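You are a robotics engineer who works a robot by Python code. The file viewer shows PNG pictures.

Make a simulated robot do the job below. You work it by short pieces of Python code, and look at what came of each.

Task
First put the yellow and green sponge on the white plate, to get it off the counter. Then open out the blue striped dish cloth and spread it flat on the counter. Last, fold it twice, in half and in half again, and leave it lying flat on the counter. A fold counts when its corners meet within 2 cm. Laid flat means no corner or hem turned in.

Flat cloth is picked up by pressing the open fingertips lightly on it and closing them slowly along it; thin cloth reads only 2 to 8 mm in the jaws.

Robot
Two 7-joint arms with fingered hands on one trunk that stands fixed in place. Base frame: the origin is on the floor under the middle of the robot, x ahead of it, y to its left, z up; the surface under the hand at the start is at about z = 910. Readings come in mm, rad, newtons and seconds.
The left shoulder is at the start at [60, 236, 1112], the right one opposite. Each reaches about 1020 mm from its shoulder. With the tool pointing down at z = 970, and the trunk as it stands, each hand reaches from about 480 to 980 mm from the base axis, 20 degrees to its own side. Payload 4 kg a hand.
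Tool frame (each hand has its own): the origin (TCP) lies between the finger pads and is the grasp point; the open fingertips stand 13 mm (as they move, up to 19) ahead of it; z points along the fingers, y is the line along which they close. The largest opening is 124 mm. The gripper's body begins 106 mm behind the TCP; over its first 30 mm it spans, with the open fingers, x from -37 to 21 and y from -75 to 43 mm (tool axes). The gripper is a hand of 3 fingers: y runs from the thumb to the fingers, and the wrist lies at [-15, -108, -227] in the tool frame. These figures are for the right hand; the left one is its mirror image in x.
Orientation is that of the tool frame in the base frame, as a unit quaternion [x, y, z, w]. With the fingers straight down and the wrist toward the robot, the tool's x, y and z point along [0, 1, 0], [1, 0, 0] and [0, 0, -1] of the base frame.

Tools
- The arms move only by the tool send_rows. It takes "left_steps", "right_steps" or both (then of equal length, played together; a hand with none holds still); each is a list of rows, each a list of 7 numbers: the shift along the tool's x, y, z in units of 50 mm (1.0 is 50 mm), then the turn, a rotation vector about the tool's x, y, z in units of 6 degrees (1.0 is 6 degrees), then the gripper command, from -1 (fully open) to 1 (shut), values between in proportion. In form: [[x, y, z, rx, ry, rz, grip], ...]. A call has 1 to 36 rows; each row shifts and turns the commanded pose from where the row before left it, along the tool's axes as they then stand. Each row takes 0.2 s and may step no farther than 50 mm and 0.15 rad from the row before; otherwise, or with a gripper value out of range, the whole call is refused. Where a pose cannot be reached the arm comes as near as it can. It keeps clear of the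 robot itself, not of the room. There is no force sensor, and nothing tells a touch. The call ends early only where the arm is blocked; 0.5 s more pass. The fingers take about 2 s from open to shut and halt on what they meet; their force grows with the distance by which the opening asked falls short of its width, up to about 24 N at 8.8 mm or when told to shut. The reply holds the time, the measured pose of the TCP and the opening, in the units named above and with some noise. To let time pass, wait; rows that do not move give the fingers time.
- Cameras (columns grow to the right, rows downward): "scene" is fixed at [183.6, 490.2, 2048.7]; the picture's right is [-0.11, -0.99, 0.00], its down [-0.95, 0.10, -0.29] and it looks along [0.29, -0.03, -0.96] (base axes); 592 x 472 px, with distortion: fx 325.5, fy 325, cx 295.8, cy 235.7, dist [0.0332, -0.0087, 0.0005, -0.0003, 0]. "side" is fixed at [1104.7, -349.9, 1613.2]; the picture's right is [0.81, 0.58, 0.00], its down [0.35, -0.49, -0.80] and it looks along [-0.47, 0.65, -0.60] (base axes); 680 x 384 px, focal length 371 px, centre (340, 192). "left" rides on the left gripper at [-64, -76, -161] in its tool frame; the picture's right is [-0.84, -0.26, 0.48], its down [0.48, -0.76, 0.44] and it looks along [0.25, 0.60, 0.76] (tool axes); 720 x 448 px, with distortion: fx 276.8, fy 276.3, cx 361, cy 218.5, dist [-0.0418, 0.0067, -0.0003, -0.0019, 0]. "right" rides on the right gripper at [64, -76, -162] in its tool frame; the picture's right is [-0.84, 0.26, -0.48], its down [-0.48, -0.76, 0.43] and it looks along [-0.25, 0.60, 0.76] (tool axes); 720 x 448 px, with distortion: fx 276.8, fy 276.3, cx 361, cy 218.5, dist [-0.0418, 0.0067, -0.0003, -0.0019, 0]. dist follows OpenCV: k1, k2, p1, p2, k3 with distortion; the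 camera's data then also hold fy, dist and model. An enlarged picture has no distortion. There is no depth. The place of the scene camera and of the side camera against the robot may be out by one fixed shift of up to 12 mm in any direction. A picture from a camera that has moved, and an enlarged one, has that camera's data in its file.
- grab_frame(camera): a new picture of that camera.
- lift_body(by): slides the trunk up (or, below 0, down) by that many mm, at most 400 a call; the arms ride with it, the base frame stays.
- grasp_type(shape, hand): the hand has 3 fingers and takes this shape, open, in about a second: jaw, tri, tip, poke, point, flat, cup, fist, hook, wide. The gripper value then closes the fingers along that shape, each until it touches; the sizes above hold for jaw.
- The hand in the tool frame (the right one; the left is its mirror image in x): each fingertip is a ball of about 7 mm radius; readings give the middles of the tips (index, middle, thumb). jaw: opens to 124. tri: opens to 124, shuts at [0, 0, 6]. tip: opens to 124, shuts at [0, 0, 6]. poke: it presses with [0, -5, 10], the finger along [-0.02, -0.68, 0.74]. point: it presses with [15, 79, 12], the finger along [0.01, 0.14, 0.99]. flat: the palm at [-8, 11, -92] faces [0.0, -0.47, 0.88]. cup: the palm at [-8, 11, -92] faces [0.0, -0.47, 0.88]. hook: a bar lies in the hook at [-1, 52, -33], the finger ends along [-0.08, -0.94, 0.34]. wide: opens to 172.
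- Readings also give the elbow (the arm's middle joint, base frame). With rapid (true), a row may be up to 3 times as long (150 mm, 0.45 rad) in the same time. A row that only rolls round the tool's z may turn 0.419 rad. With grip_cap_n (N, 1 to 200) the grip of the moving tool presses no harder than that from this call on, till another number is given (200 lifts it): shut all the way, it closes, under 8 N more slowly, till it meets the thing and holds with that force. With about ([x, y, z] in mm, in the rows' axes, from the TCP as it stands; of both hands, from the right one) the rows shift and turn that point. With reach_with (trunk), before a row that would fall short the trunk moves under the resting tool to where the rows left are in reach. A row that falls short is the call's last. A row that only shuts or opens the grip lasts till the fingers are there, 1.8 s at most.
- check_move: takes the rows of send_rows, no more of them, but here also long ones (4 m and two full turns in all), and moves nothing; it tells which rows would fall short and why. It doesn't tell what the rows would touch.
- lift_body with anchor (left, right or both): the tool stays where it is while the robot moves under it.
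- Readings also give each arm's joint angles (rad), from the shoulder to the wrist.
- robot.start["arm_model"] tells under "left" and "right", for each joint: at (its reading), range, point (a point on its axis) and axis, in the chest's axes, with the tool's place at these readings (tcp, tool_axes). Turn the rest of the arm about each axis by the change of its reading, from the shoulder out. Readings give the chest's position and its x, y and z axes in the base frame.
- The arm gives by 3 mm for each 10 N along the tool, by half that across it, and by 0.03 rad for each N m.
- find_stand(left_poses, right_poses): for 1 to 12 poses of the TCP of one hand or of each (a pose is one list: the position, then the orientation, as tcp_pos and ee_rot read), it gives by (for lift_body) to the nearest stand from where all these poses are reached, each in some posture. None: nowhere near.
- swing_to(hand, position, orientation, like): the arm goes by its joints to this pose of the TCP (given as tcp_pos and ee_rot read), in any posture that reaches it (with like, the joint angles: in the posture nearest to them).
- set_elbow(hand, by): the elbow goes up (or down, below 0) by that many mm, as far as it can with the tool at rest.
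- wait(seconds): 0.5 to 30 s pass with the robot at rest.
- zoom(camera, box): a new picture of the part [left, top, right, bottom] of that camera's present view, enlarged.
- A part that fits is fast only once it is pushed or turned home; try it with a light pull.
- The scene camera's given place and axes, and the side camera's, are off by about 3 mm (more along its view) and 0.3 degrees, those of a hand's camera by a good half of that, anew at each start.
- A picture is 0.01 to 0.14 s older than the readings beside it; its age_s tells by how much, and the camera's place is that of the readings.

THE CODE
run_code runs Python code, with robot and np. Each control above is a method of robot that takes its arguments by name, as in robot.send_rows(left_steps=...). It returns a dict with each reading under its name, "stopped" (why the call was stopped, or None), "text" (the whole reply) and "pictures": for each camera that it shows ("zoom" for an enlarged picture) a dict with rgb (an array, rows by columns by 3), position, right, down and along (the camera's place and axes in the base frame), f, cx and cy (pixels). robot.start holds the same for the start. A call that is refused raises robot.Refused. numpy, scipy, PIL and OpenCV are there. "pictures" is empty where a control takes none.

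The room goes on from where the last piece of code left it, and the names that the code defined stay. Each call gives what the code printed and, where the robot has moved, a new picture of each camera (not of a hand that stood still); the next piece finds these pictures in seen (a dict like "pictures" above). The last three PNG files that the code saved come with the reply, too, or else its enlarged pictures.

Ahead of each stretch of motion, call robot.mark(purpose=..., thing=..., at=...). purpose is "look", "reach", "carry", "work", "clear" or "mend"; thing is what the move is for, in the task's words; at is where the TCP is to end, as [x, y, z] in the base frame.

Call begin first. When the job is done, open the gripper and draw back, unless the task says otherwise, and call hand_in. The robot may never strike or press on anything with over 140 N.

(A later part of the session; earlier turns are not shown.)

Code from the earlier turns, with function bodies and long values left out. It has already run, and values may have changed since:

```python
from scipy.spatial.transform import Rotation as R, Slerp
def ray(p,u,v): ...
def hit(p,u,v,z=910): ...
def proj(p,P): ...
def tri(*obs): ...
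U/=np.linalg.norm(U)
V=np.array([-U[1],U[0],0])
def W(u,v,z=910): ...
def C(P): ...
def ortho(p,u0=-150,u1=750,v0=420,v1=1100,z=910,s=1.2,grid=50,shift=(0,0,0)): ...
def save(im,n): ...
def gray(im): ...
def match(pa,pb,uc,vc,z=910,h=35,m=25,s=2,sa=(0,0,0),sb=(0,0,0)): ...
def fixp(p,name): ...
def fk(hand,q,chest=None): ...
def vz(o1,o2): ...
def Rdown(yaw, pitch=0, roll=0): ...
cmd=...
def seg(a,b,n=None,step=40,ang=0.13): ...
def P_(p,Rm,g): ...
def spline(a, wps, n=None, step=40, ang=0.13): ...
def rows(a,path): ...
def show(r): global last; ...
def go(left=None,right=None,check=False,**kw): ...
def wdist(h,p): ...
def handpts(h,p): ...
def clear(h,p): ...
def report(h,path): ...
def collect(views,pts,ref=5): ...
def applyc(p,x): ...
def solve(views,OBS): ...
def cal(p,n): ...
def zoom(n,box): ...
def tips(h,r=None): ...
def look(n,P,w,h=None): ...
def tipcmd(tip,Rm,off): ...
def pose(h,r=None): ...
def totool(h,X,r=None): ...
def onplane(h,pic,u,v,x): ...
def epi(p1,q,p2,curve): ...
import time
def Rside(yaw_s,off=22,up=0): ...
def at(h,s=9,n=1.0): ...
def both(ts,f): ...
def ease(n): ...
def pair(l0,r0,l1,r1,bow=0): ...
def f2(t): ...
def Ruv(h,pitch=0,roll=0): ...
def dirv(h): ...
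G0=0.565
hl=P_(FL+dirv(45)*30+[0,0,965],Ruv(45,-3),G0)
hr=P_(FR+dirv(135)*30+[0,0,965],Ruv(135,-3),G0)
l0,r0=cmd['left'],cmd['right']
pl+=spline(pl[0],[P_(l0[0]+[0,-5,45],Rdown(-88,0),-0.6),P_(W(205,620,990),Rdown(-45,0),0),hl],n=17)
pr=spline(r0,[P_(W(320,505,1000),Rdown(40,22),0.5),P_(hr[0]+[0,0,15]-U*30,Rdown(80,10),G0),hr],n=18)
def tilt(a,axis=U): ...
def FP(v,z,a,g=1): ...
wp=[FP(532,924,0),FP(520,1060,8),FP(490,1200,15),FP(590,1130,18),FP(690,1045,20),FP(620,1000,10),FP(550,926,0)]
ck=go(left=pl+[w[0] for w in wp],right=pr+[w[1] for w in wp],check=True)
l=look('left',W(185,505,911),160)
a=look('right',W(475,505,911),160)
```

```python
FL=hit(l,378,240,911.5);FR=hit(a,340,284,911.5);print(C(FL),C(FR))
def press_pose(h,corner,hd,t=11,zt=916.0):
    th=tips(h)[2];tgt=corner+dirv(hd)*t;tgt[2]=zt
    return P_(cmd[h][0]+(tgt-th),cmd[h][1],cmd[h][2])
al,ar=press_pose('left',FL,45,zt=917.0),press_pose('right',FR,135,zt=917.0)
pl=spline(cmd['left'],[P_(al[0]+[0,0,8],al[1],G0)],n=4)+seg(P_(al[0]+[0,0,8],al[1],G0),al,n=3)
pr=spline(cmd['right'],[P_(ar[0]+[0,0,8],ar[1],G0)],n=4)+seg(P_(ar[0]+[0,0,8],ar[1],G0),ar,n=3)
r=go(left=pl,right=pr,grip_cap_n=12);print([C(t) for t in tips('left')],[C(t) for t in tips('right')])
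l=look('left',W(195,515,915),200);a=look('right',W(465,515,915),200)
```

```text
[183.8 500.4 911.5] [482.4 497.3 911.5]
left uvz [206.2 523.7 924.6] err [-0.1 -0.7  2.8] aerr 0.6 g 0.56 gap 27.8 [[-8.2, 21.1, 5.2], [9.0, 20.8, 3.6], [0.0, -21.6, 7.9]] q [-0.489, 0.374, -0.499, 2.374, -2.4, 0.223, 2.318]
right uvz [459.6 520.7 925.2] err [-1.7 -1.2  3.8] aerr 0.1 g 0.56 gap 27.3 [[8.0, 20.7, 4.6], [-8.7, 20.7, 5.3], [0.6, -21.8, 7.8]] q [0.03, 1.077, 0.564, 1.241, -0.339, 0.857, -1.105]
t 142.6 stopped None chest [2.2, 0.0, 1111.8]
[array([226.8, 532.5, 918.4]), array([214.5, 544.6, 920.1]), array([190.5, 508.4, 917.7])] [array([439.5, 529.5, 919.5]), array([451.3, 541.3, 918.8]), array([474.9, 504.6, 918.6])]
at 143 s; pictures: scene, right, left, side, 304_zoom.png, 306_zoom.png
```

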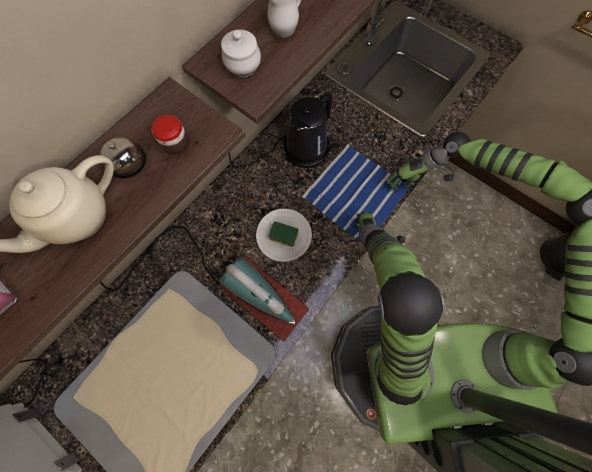

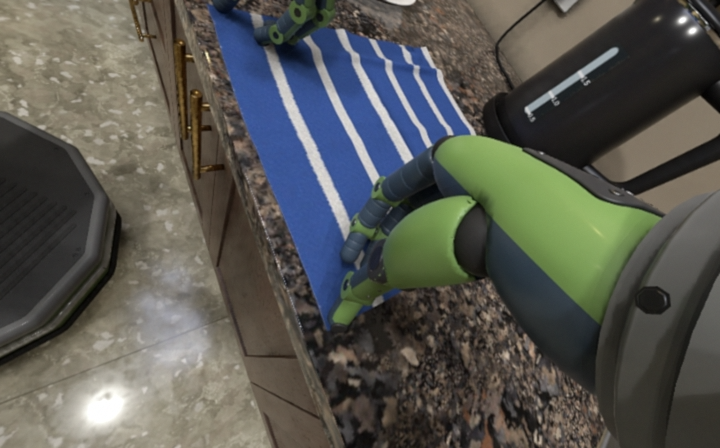

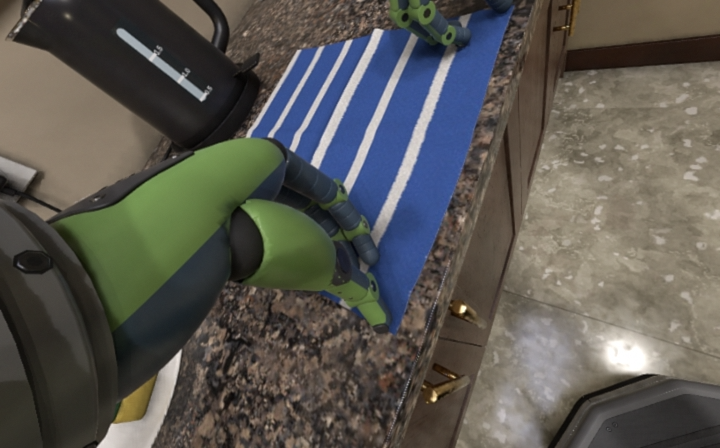

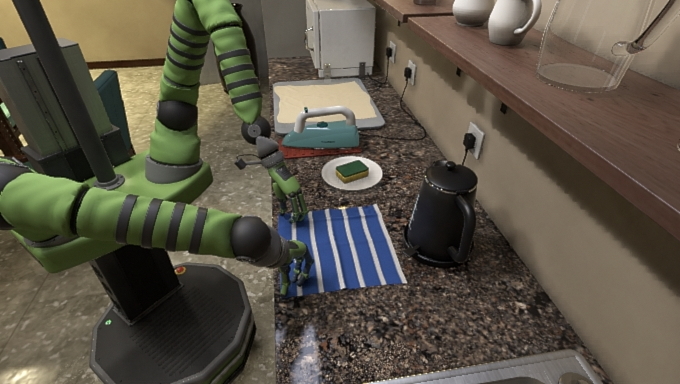

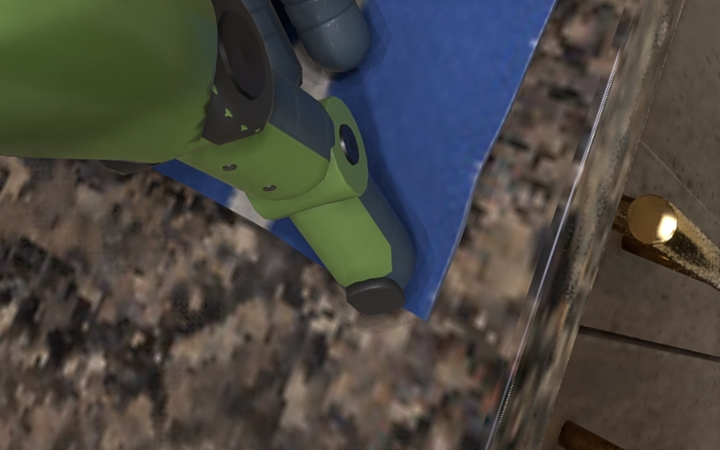

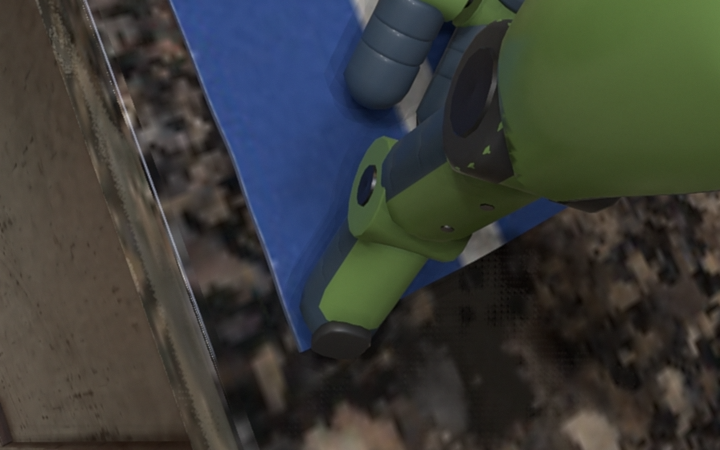

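```python
def pinch(h,hd,dz,pitch,lift=30):
    c0=cmd[h];a0=P_(c0[0]-[0,0,dz],Ruv(hd,pitch),c0[2])
    a1=P_(a0[0]+dirv(hd)*13.5-[0,0,1.0],Ruv(hd,pitch-1.5),1.0)
    a2=P_(a1[0]+[0,0,lift],Ruv(hd,-3),1.0)
    return [a0,a0]+seg(a0,a1,n=9)+[a1]*3+seg(a1,a2,n=4)
pl=pinch('left',45,2.3,-3.8);pr=pinch('right',135,2.9,-3)
robot.mark(purpose='work',thing='blue striped dish cloth, pinch the front corners',at=[float(x) for x in pl[-1][0]])
r=go(left=pl,right=pr);print([C(t) for t in tips('left')],[C(t) for t in tips('right')])
l=look('left',pose('left')[0],260);a=look('right',pose('right')[0],260)
```

```text
left uvz [214.9 533.5 950.4] err [-0.8 -0.5  1.9] aerr 0.1 g 1.00 gap 0.0 [[-6.9, 3.8, 3.5], [9.2, 7.2, 3.9], [1.4, -1.6, 6.1]] q [-0.723, 0.384, -0.745, 2.321, -2.22, 0.103, 2.178]
right uvz [450.9 531.1 949.1] err [-0.8 -0.3  1.6] aerr 0.2 g 1.00 gap 0.7 [[8.0, 6.2, 3.5], [-8.6, 8.1, 4.3], [-1.1, -5.6, 6.7]] q [-0.003, 1.056, 0.565, 1.218, -0.33, 0.885, -1.077]
t 146.8 stopped None chest [2.6, 0.0, 1111.7]
[array([222.4, 531.2, 946.7]), array([213.4, 544.9, 946.1]), array([212.6, 533.1, 944.4])] [array([441. , 529.7, 945.3]), array([451.4, 542.8, 944.4]), array([455.9, 527.7, 942.7])]
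at 147 s; pictures: scene, right, left, side, 310_zoom.png, 312_zoom.png
```

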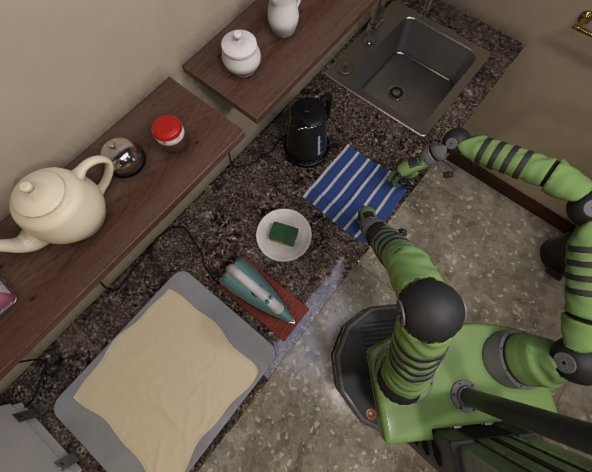

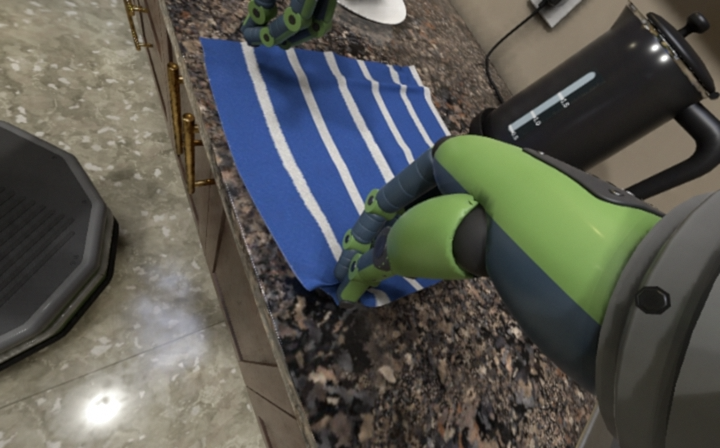

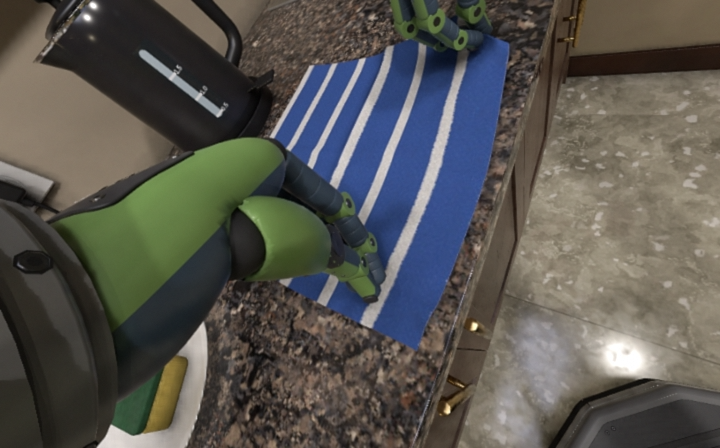

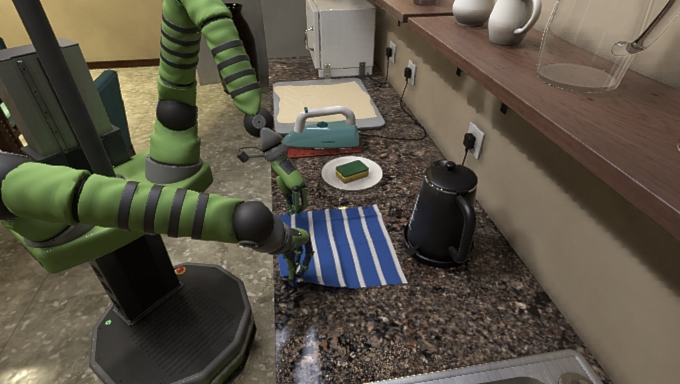

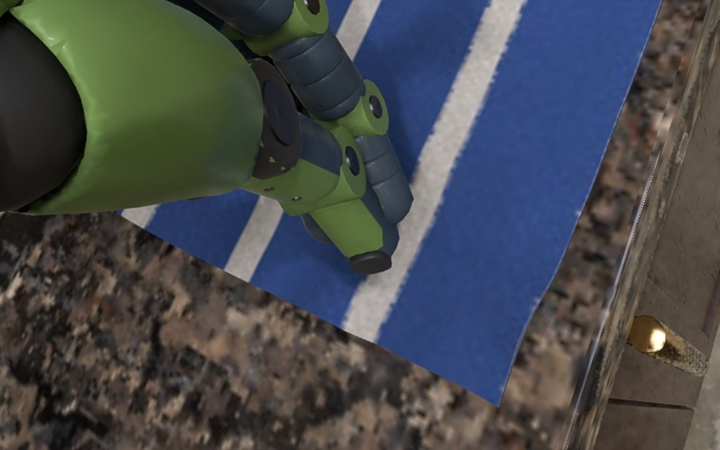

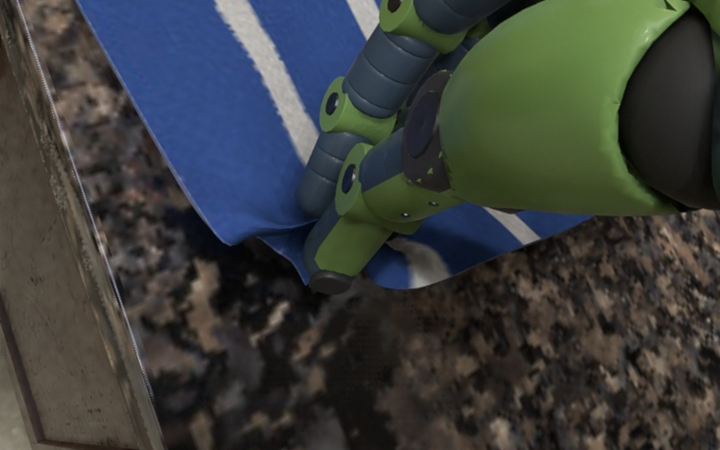

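```python
FL=hit(l,500,406,911.5);print(C(FL))
robot.mark(purpose='mend',thing='blue striped dish cloth, front-left corner',at=[float(x) for x in FL+dirv(45)*40+[0,0,12]])
c0=cmd['left'];Rm=Ruv(45,-1.0)
e=pose('left')[0]-c0[0]
th=FL+dirv(45)*11;th[2]=916.0
T=th-Rm@np.array([0,-21.3,7.9])-np.array([e[0],e[1],2.6])
h=P_(T+[0,0,9],Rm,G0);a0=P_(T-[0,0,0.8],Rm,G0)
a1=P_(a0[0]+dirv(45)*7-[0,0,0.5],Ruv(45,-1.5),0.78)
r=go(left=spline(c0,[h],n=4)+[h]+seg(h,a0,n=3)+[a0]+seg(a0,a1,n=5));print([C(t) for t in tips('left')])
l=look('left',pose('left')[0],200);a=look('right',pose('left')[0],100)
```

```text
[188.  497.9 911.5]
left uvz [215.8 525.4 925. ] err [-0.8 -0.9  5.4] aerr 0.3 g 0.78 gap 21.4 [[-7.6, 12.7, 2.5], [9.3, 14.3, 4.3], [1.3, -19.9, 7.8]] q [-0.456, 0.382, -0.45, 2.361, -2.398, 0.243, 2.33]
right uvz [450.8 530.8 949. ] err [-1.  -0.6  1.5] aerr 0.2 g 1.00 gap 0.7 [[8.0, 6.2, 3.5], [-8.6, 8.1, 4.3], [-1.1, -5.6, 6.7]] q [-0.005, 1.059, 0.565, 1.215, -0.332, 0.887, -1.079]
t 150.1 stopped None chest [2.3, -0.3, 1111.7]
[array([230.1, 529. , 922.2]), array([219.3, 542. , 920.2]), array([200.7, 512.1, 917.8])]
at 151 s; pictures: scene, left, side, 316_zoom.png, 318_zoom.png
```

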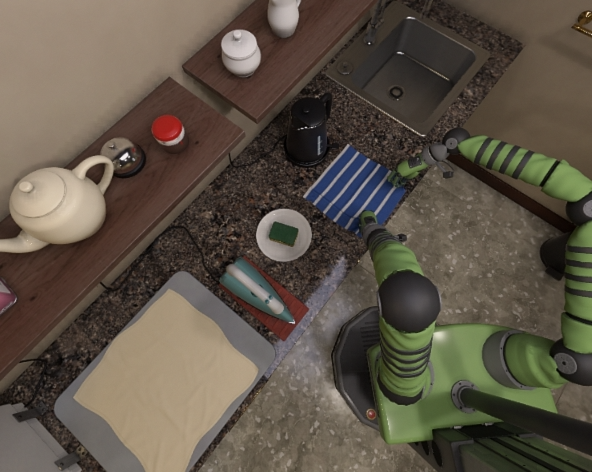

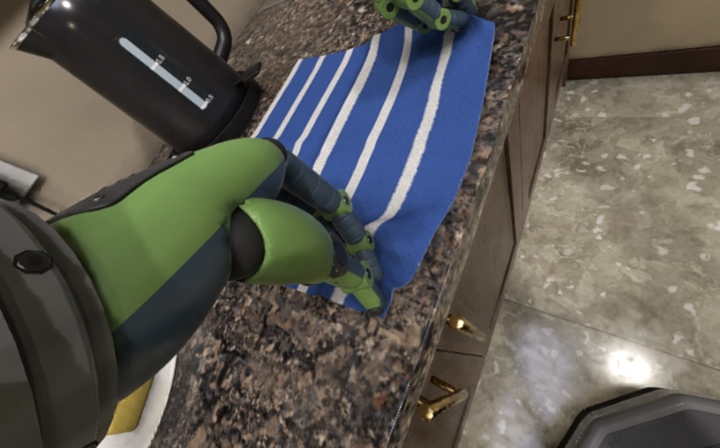

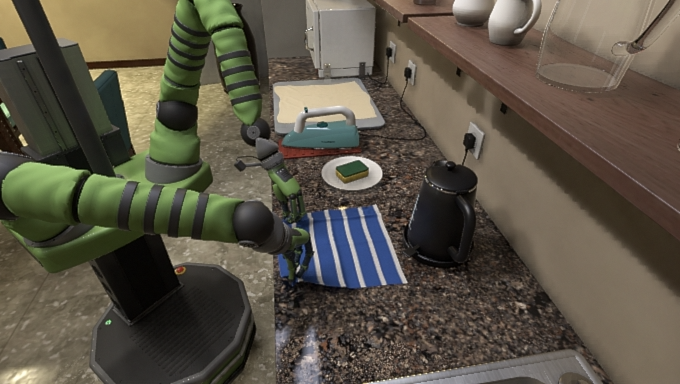

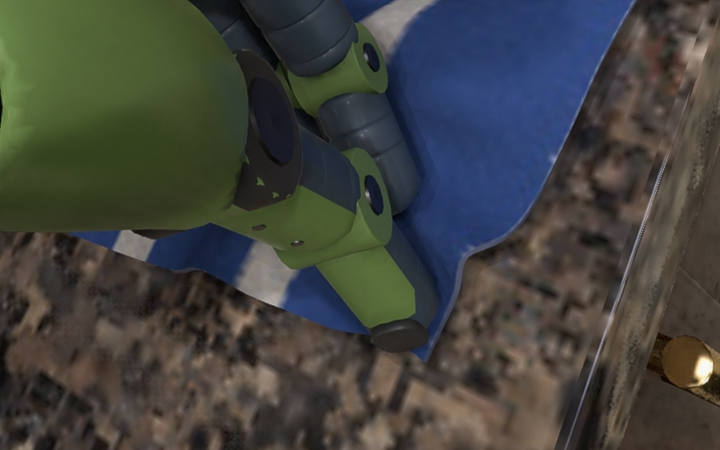

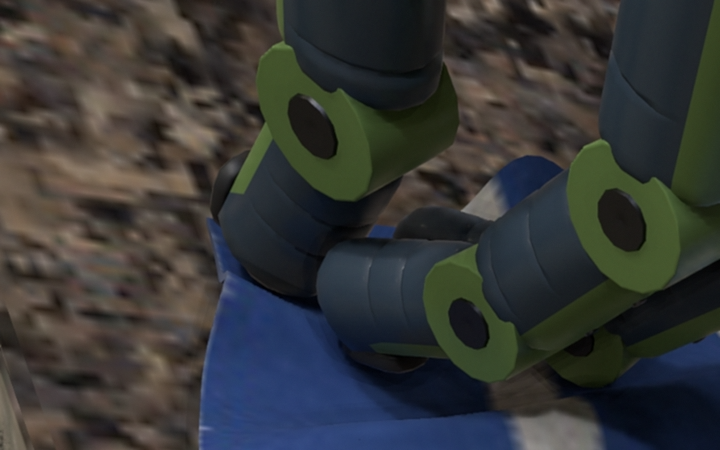

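```python
c0=cmd['left'];d=dirv(45)
b0=P_(c0[0]+d*2.5+[0,0,1.2],Ruv(45,-1.0),0.53)
b1=P_(b0[0]+[0,0,-0.5],Ruv(45,-2.8),0.53)
b2=P_(b1[0]+d*8-[0,0,0.4],Ruv(45,-4.2),0.8)
r=go(left=seg(c0,b0,n=3)+[b0,b1,b1]+seg(b1,b2,n=6));print([C(t) for t in tips('left')])
l=look('left',pose('left')[0],200);a=look('right',pose('left')[0],100)
```

```text
left uvz [223.2 532.8 924.5] err [-0.9 -1.   4.6] aerr 0.1 g 0.80 gap 7.7 [[-8.5, 8.7, 4.9], [8.9, 8.4, 4.0], [1.1, -13.1, 7.2]] q [-0.56, 0.435, -0.574, 2.299, -2.281, 0.148, 2.238]
right uvz [450.9 530.9 949. ] err [-0.9 -0.5  1.5] aerr 0.2 g 1.00 gap 0.7 [[8.0, 6.2, 3.5], [-8.6, 8.1, 4.3], [-1.1, -5.6, 6.7]] q [-0.005, 1.058, 0.565, 1.216, -0.332, 0.887, -1.077]
t 154.2 stopped None chest [2.6, -0.3, 1111.7]
[array([235.1, 532.6, 919. ]), array([222.7, 544.8, 919.9]), array([212.8, 523.9, 918.3])]
at 154 s; pictures: scene, left, side, 322_zoom.png, 324_zoom.png
```

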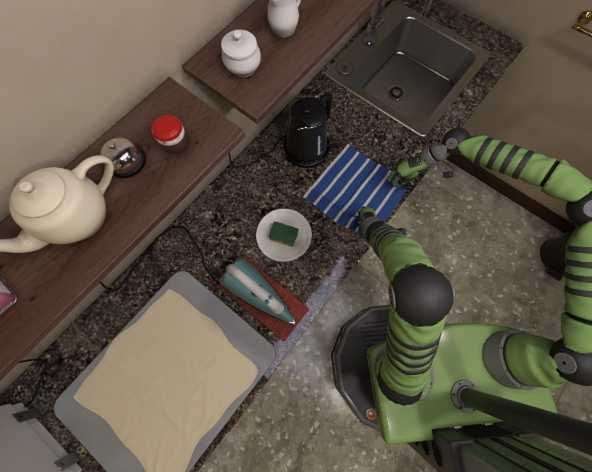

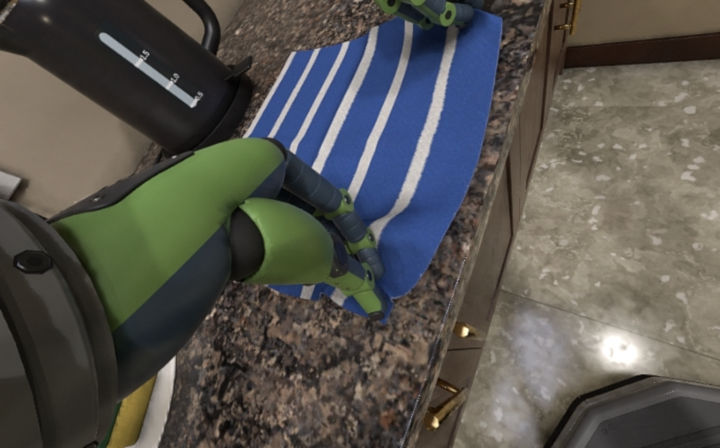

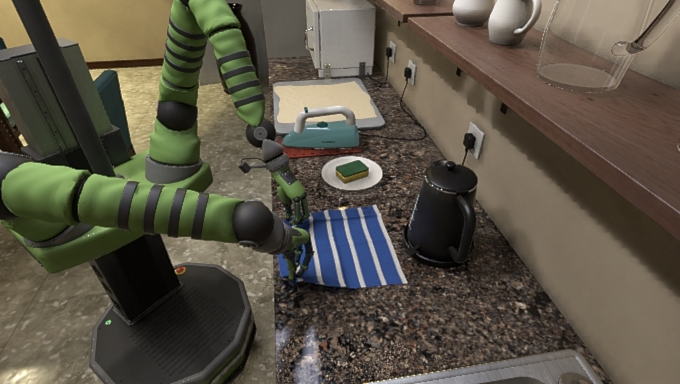

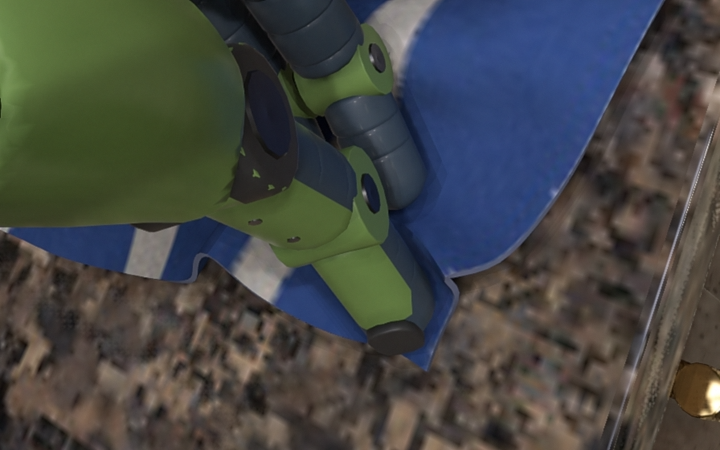

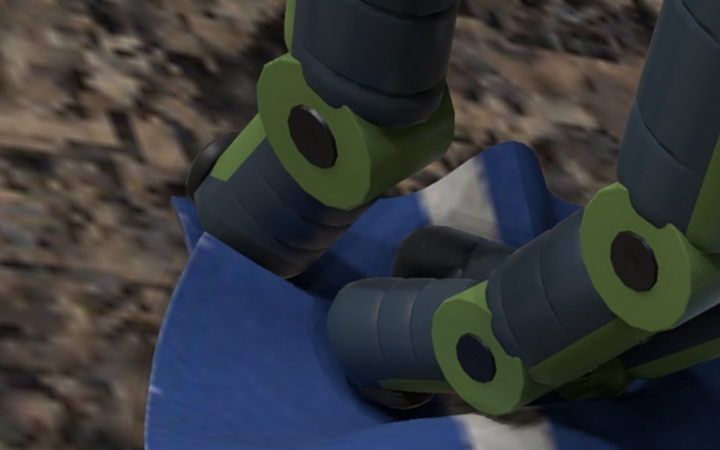

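```python
c0=cmd['left']
b1=P_(c0[0]+d*6-[0,0,0.8],Ruv(45,-6),1.0);b2=P_(b1[0]+[0,0,29]-d*6,Ruv(45,-3),1.0)
r=go(left=seg(c0,b1,n=5)+[b1]*4+seg(b1,b2,n=4));print([C(t) for t in tips('left')])
l=look('left',pose('left')[0],260);a=look('right',pose('left')[0],130)
```

```text
left uvz [224.3 531.9 950.1] err [ 0.2 -1.9  2. ] aerr 0.3 g 1.00 gap 0.0 [[-7.1, -0.1, 3.6], [9.0, 3.0, 4.6], [0.9, -4.3, 6.1]] q [-0.75, 0.41, -0.766, 2.304, -2.217, 0.084, 2.192]
right uvz [450.9 531.2 949.1] err [-0.9 -0.3  1.6] aerr 0.2 g 1.00 gap 0.7 [[8.0, 6.2, 3.5], [-8.6, 8.1, 4.3], [-1.1, -5.6, 6.7]] q [-0.005, 1.056, 0.565, 1.218, -0.33, 0.887, -1.077]
t 157.4 stopped None chest [2.1, 0.6, 1111.9]
[array([229.1, 526.6, 946.5]), array([219.9, 540.2, 945.3]), array([220.4, 529.2, 944.2])]
at 157 s; pictures: scene, left, side, 328_zoom.png, 330_zoom.png
```

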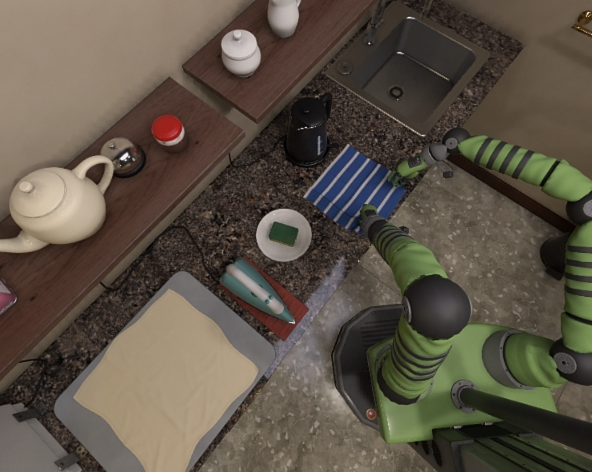

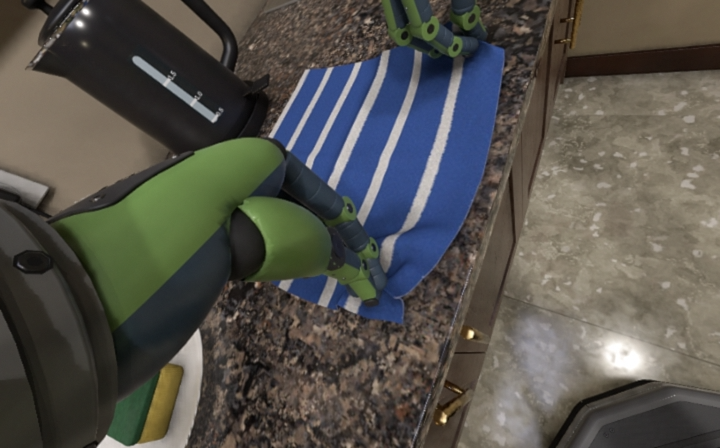

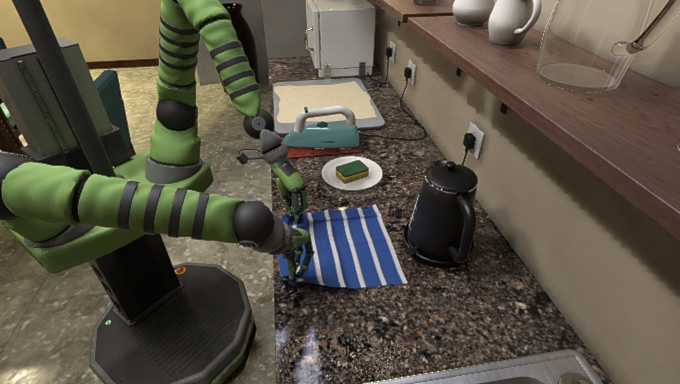

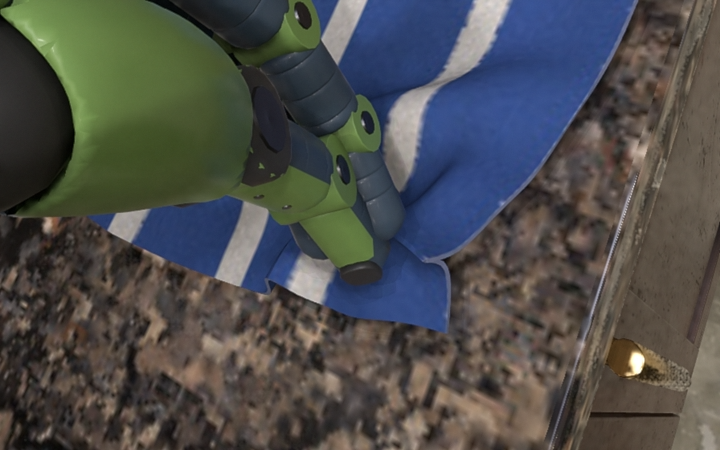

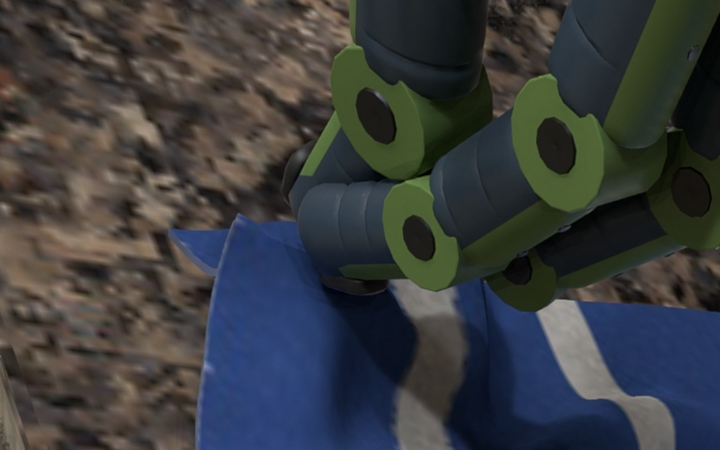

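```python
X,e=tri((l,447,335),(a,170,232));print('corner',C(X),e)
X,e=tri((l,442,262),(a,239,215));print('pleat at hem',C(X),e)
c=look('side',pose('left')[0],50);sc=look('scene',pose('left')[0],40)
```

```text
corner [207.6 509.1 925.5] [1.3, 1.3]
pleat at hem [223.3 512.4 941.7] [0.6, 0.6]
at 157 s; pictures: 333_zoom.png, 335_zoom.png
```

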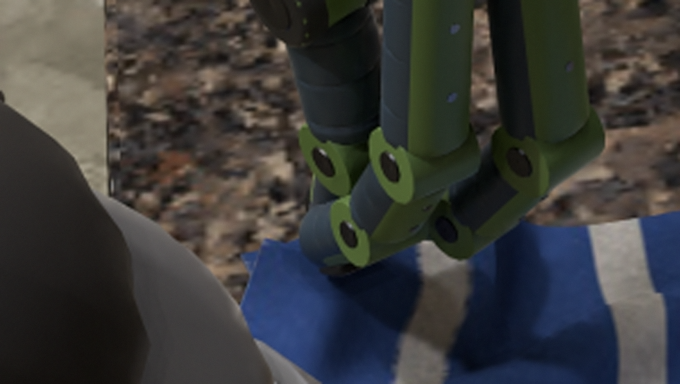

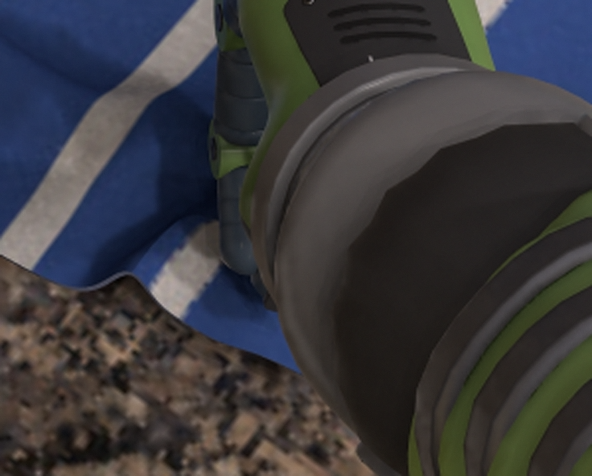

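```python
def FP(v,z,a,g=1,ul=213,ur=451,dv=0): return P_(W(ul,v+dv,z),tilt(a)@Ruv(45,-3),g),P_(W(ur,v-dv,z),tilt(a)@Ruv(135,-3),g)
w=[FP(535,1010,5,ul=216),FP(520,1130,12),FP(490,1208,15)]
pl=spline(cmd['left'],[x[0] for x in w],n=14);pr=spline(cmd['right'],[x[1] for x in w],n=14)
robot.mark(purpose='work',thing='blue striped dish cloth, first fold',at=[float(x) for x in FP(545,926,0)[0][0]])
r=go(left=pl,right=pr)
time.sleep(1)
c=look('side',W(330,490,1060),260,200);l=zoom('left',[300,0,720,448]);a=zoom('right',[0,0,420,448])
```

```text
left uvz [ 211.2  490.5 1209.9] err [-1.8  0.5  1.9] aerr 0.3 g 1.00 gap 0.0 [[-7.1, -0.1, 3.6], [9.0, 3.0, 4.6], [0.9, -4.3, 6.1]] q [-0.845, -0.12, -0.3, 2.155, -1.121, 0.892, 0.983]
right uvz [ 448.3  488.5 1210.8] err [-2.7 -1.5  2.8] aerr 0.1 g 1.00 gap 0.7 [[8.0, 6.2, 3.5], [-8.6, 8.1, 4.3], [-1.1, -5.6, 6.7]] q [0.084, 0.674, 0.77, 1.286, -0.171, 0.981, -1.1]
t 161.8 stopped None chest [1.7, 0.4, 1111.2]
at 164 s; pictures: scene, right, left, side, 338_zoom.png, 339_zoom.png, 340_zoom.png
```

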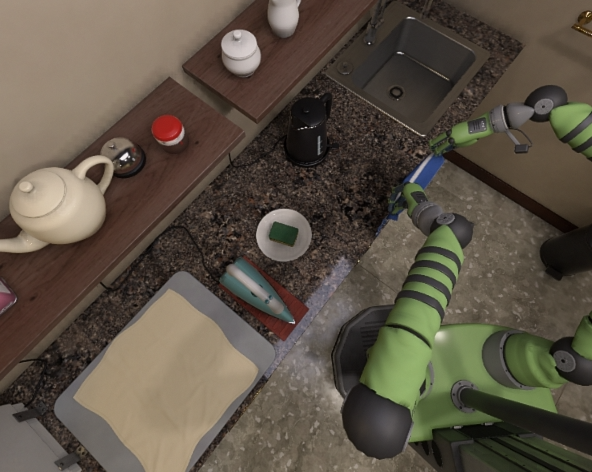

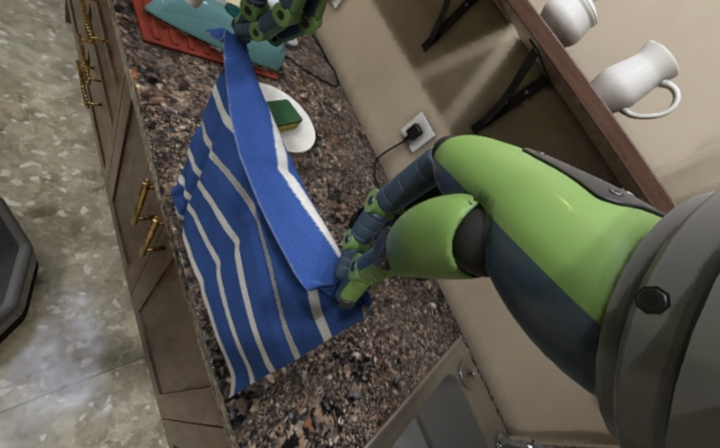

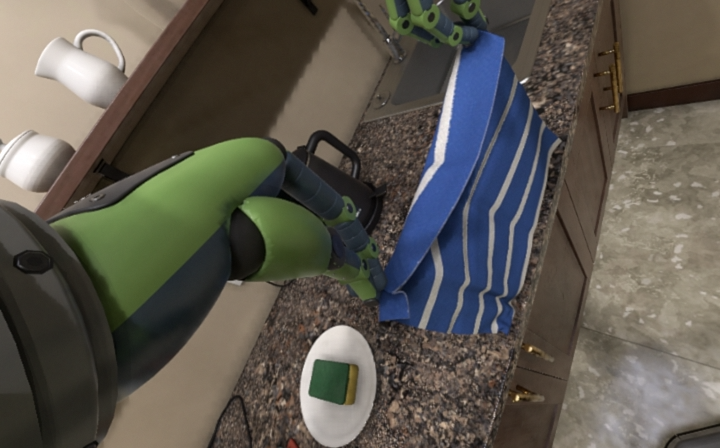

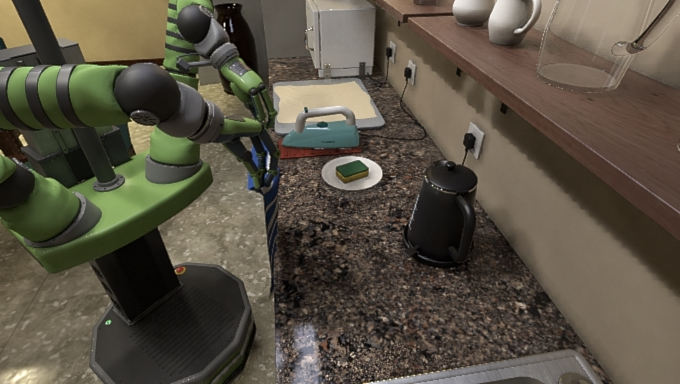

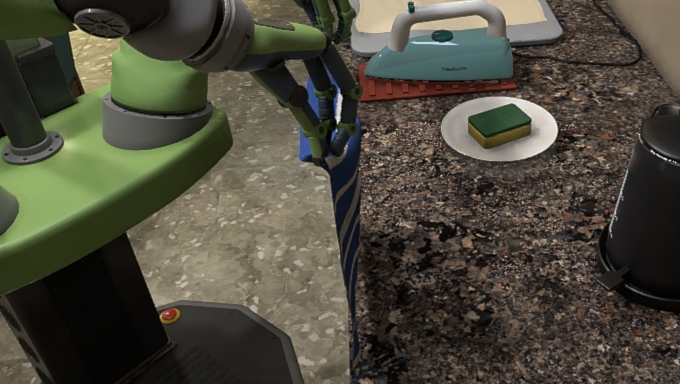

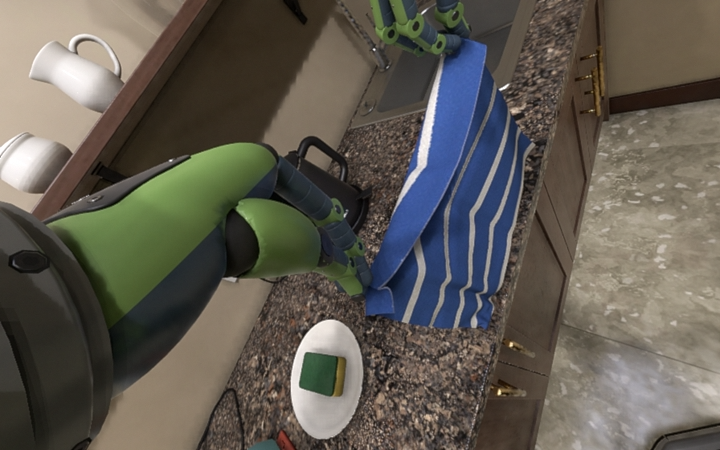

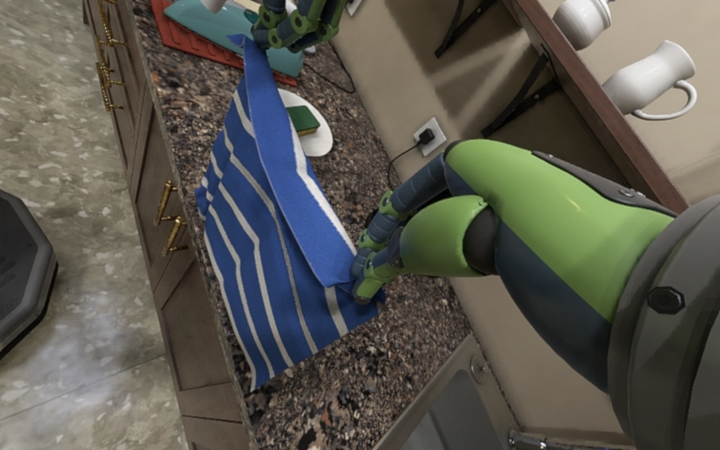

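```python
l2=zoom('left',[470,290,540,345]);a2=zoom('right',[150,160,220,230])
X,e=tri((l,532,143),(a,251,392));print('bottom right',C(X),e)
X,e=tri((l,488,328),(a,200,216));print('bottom left?',C(X),e)
X,e=tri((l,486,45),(a,325,286));print('top hem right',C(X),e)
X,e=tri((l,366,316),(a,227,37));print('top left corner',C(X),e)
```

```text
bottom right [512.3 483.4 957.5] [5.3, 5.3]
bottom left? [228.2 506.5 866.4] [2.0, 2.0]
top hem right [ 441.4  465.9 1190.4] [0.1, 0.1]
top left corner [ 191.8  476.  1184.3] [9.4, 9.4]
at 165 s; pictures: 342_zoom.png, 343_zoom.png
```

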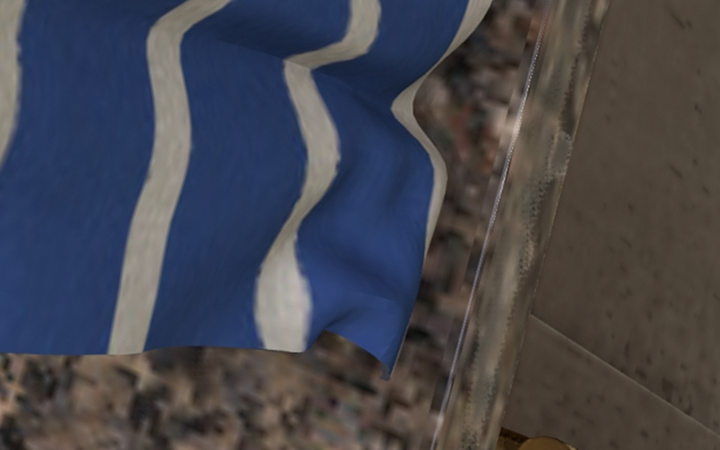

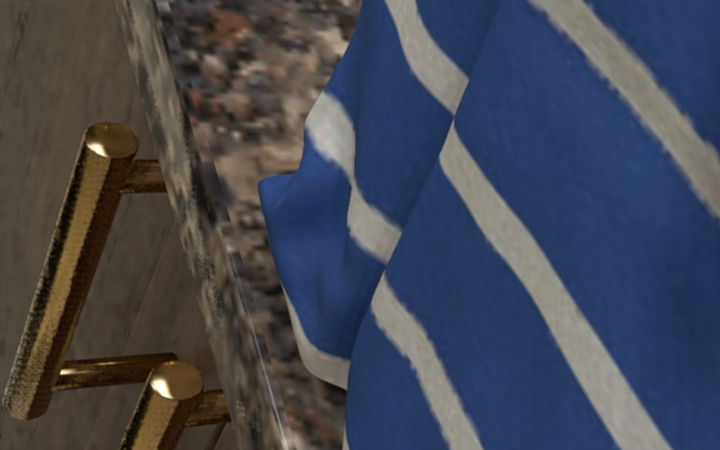

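```python
X,e=tri((l2,388,380),(a2,260,181));print('bend at side hem',C(X),e)
X,e=tri((l2,305,345),(a2,322,93));print('stripe at side hem',C(X),e)
X,e=tri((l,516,347),(a,169,186));print('handle top',C(X),e)
X,e=tri((l,516,347),(a,177,220));print('handle top',C(X),e)
sc=look('scene',W(200,490,960),60);c=look('side',W(300,490,940),90,110);a3=look('right',W(480,490,940),120)
```

```text
bend at side hem [220.4 480.6 943.8] [0.8, 0.8]
stripe at side hem [219.5 483.5 979. ] [1.1, 1.1]
handle top [216.1 450.3 947.2] [1.9, 1.9]
handle top [218.2 476.2 835.2] [2.0, 2.0]
at 165 s; pictures: 345_zoom.png, 347_zoom.png, 349_zoom.png
```

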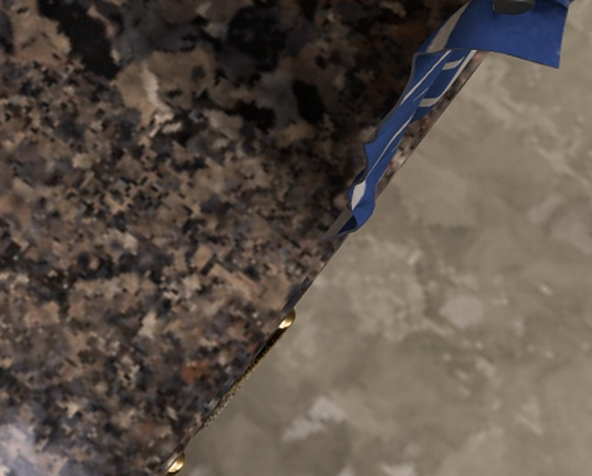

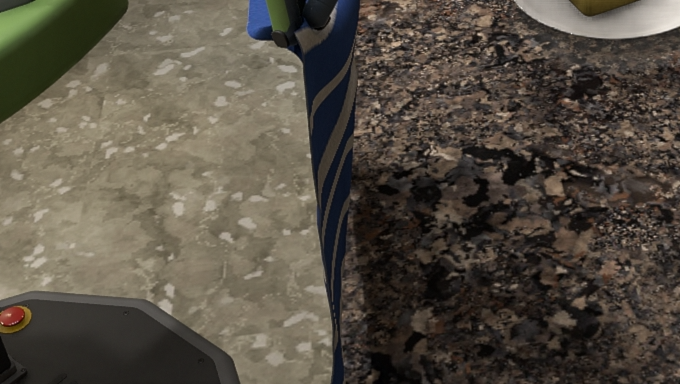

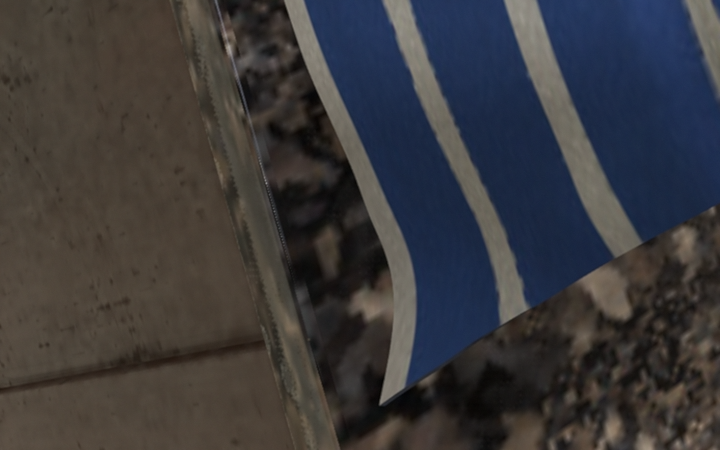

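```python
w=[FP(455,1195,15),FP(448,1155,15),FP(500,1140,17),FP(600,1095,23),FP(708,1045,28)]
pl=spline(cmd['left'],[x[0] for x in w],step=24);pr=spline(cmd['right'],[x[1] for x in w],n=len(pl))
report('left',pl);report('right',pr)
ck=go(left=pl,right=pr,check=True)
if 'every row is in reach' in ck['text']:
    r=go(left=pl,right=pr)
    sc=look('scene',W(330,600,930),130,110);l=zoom('left',[300,0,720,448]);a=zoom('right',[0,0,420,448])
```

```text
left 20 rows; wrist max 443 {'kettle': 136, 'handle': 264, 'switch': 210, 'shelf': 266}
right 20 rows; wrist max 752 {'kettle': 115, 'handle': 153, 'switch': 112, 'shelf': 266}
every row is in reach
left fingertips at the last pose, as now bent (base frame): [[654.0, 339.0, 1040.0], [656.0, 355.0, 1046.0], [650.0, 348.0, 1040.0]]
right fingertips at the last pose, as now bent (base frame): [[812.0, 183.0, 1043.0], [828.0, 184.0, 1050.0], [822.0, 172.0, 1040.0]]
left uvz [ 211.9  706.8 1045.9] err [-1.1 -1.2  0.9] aerr 0.2 g 1.00 gap 0.0 [[-7.1, -0.1, 3.6], [9.0, 3.0, 4.6], [0.9, -4.3, 6.1]] q [-0.361, 0.288, -0.44, 2.142, -2.347, 0.44, 1.916]
right uvz [ 450.6  705.6 1046.9] err [-0.4 -2.4  1.9] aerr 0.3 g 1.00 gap 0.7 [[8.0, 6.2, 3.5], [-8.6, 8.1, 4.3], [-1.1, -5.6, 6.7]] q [-0.129, 1.271, 0.738, 0.731, -0.251, 0.778, -1.374]
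t 170.4 stopped None chest [3.0, 0.1, 1112.2]
at 170 s; pictures: scene, right, left, side, 353_zoom.png, 354_zoom.png, 355_zoom.png
```

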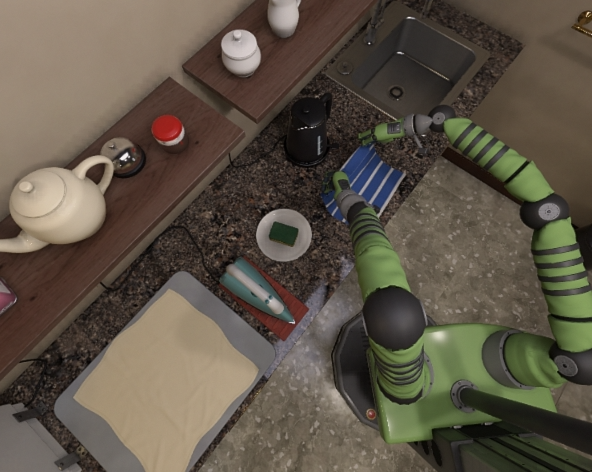

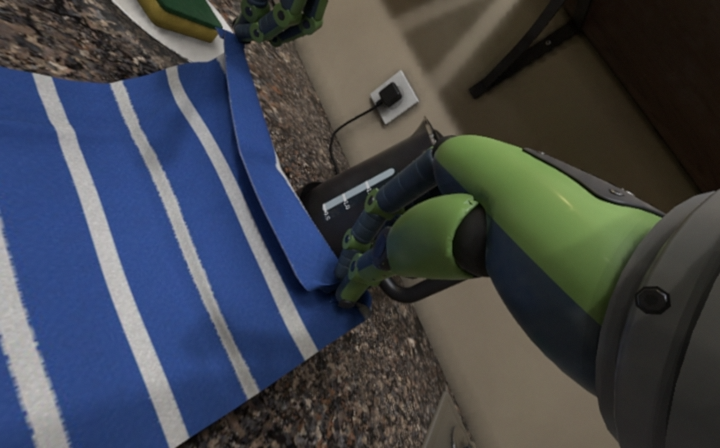

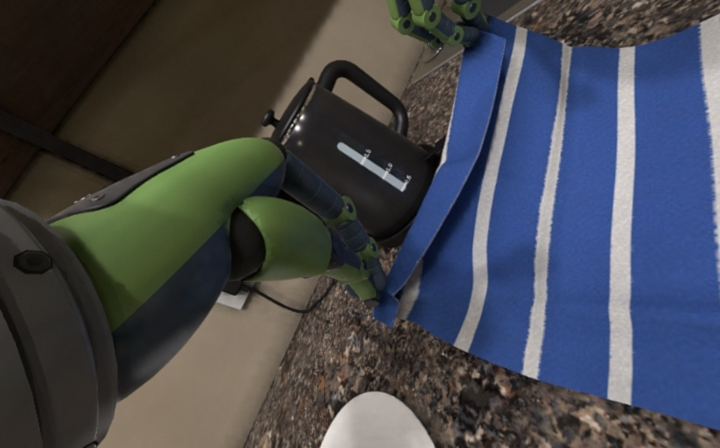

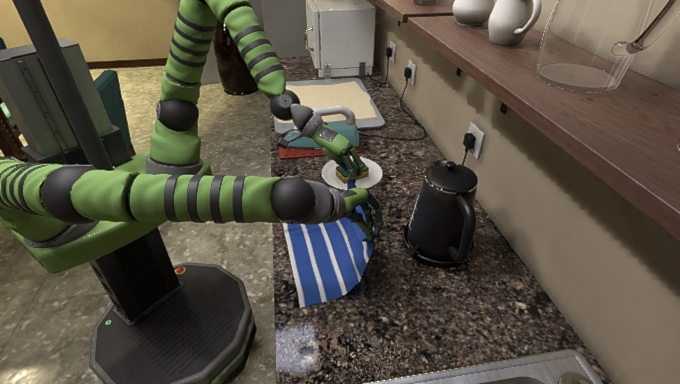

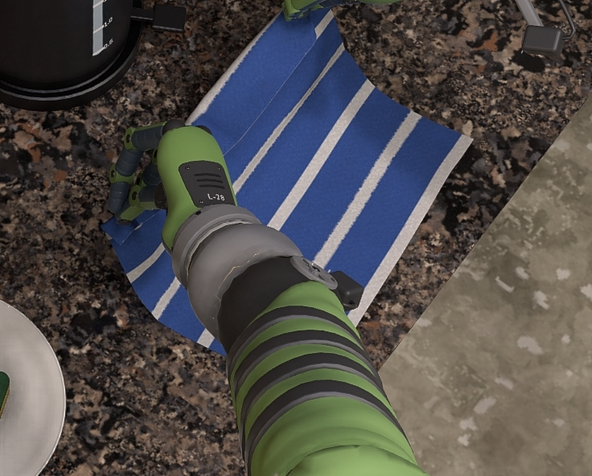

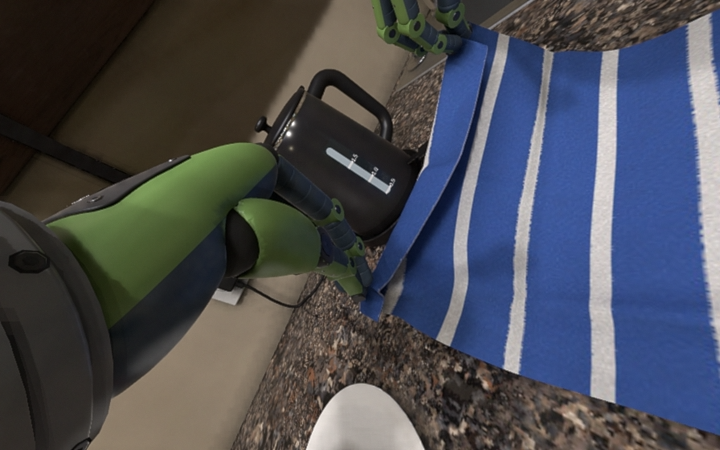

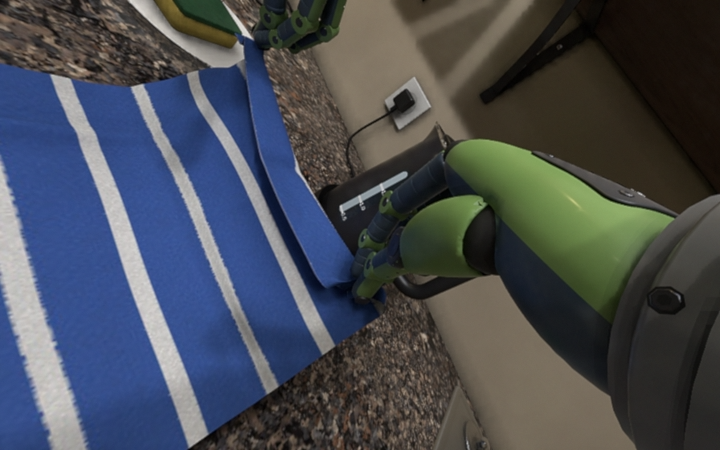

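```python
print('BR',C(hit(sc,472,139,911.3)),'hem',C(hit(sc,356,327,911.3)),C(hit(sc,410,233,911.3)))
print('right hem',[C(hit(sc,*q,911.3)) for q in [(417,113),(372,85)]])
print('left hem (left cam)',[C(hit(l,*q,911.3)) for q in [(719,433),(603,400)]], 'right cam',[C(hit(a,*q,911.3)) for q in [(0,64),(62,77)]])
c=look('side',W(330,580,920),150,130)
save(ortho(sc,130,560,460,800,911.3,2,50),'o1.png');save(ortho(c,130,560,460,800,911.3,2,50),'o2.png')
```

```text
BR [516.1 539.8 911.3] hem [302.8 517.  911.3] [404.9 530.8 911.3]
right hem [array([506.6, 592.6, 911.3]), array([504.4, 640.2, 911.3])]
left hem (left cam) [array([215.1, 570.4, 911.3]), array([206.7, 610.2, 911.3])] right cam [array([214. , 580.4, 911.3]), array([207.8, 609.1, 911.3])]
at 170 s; pictures: o1.png, o2.png
```

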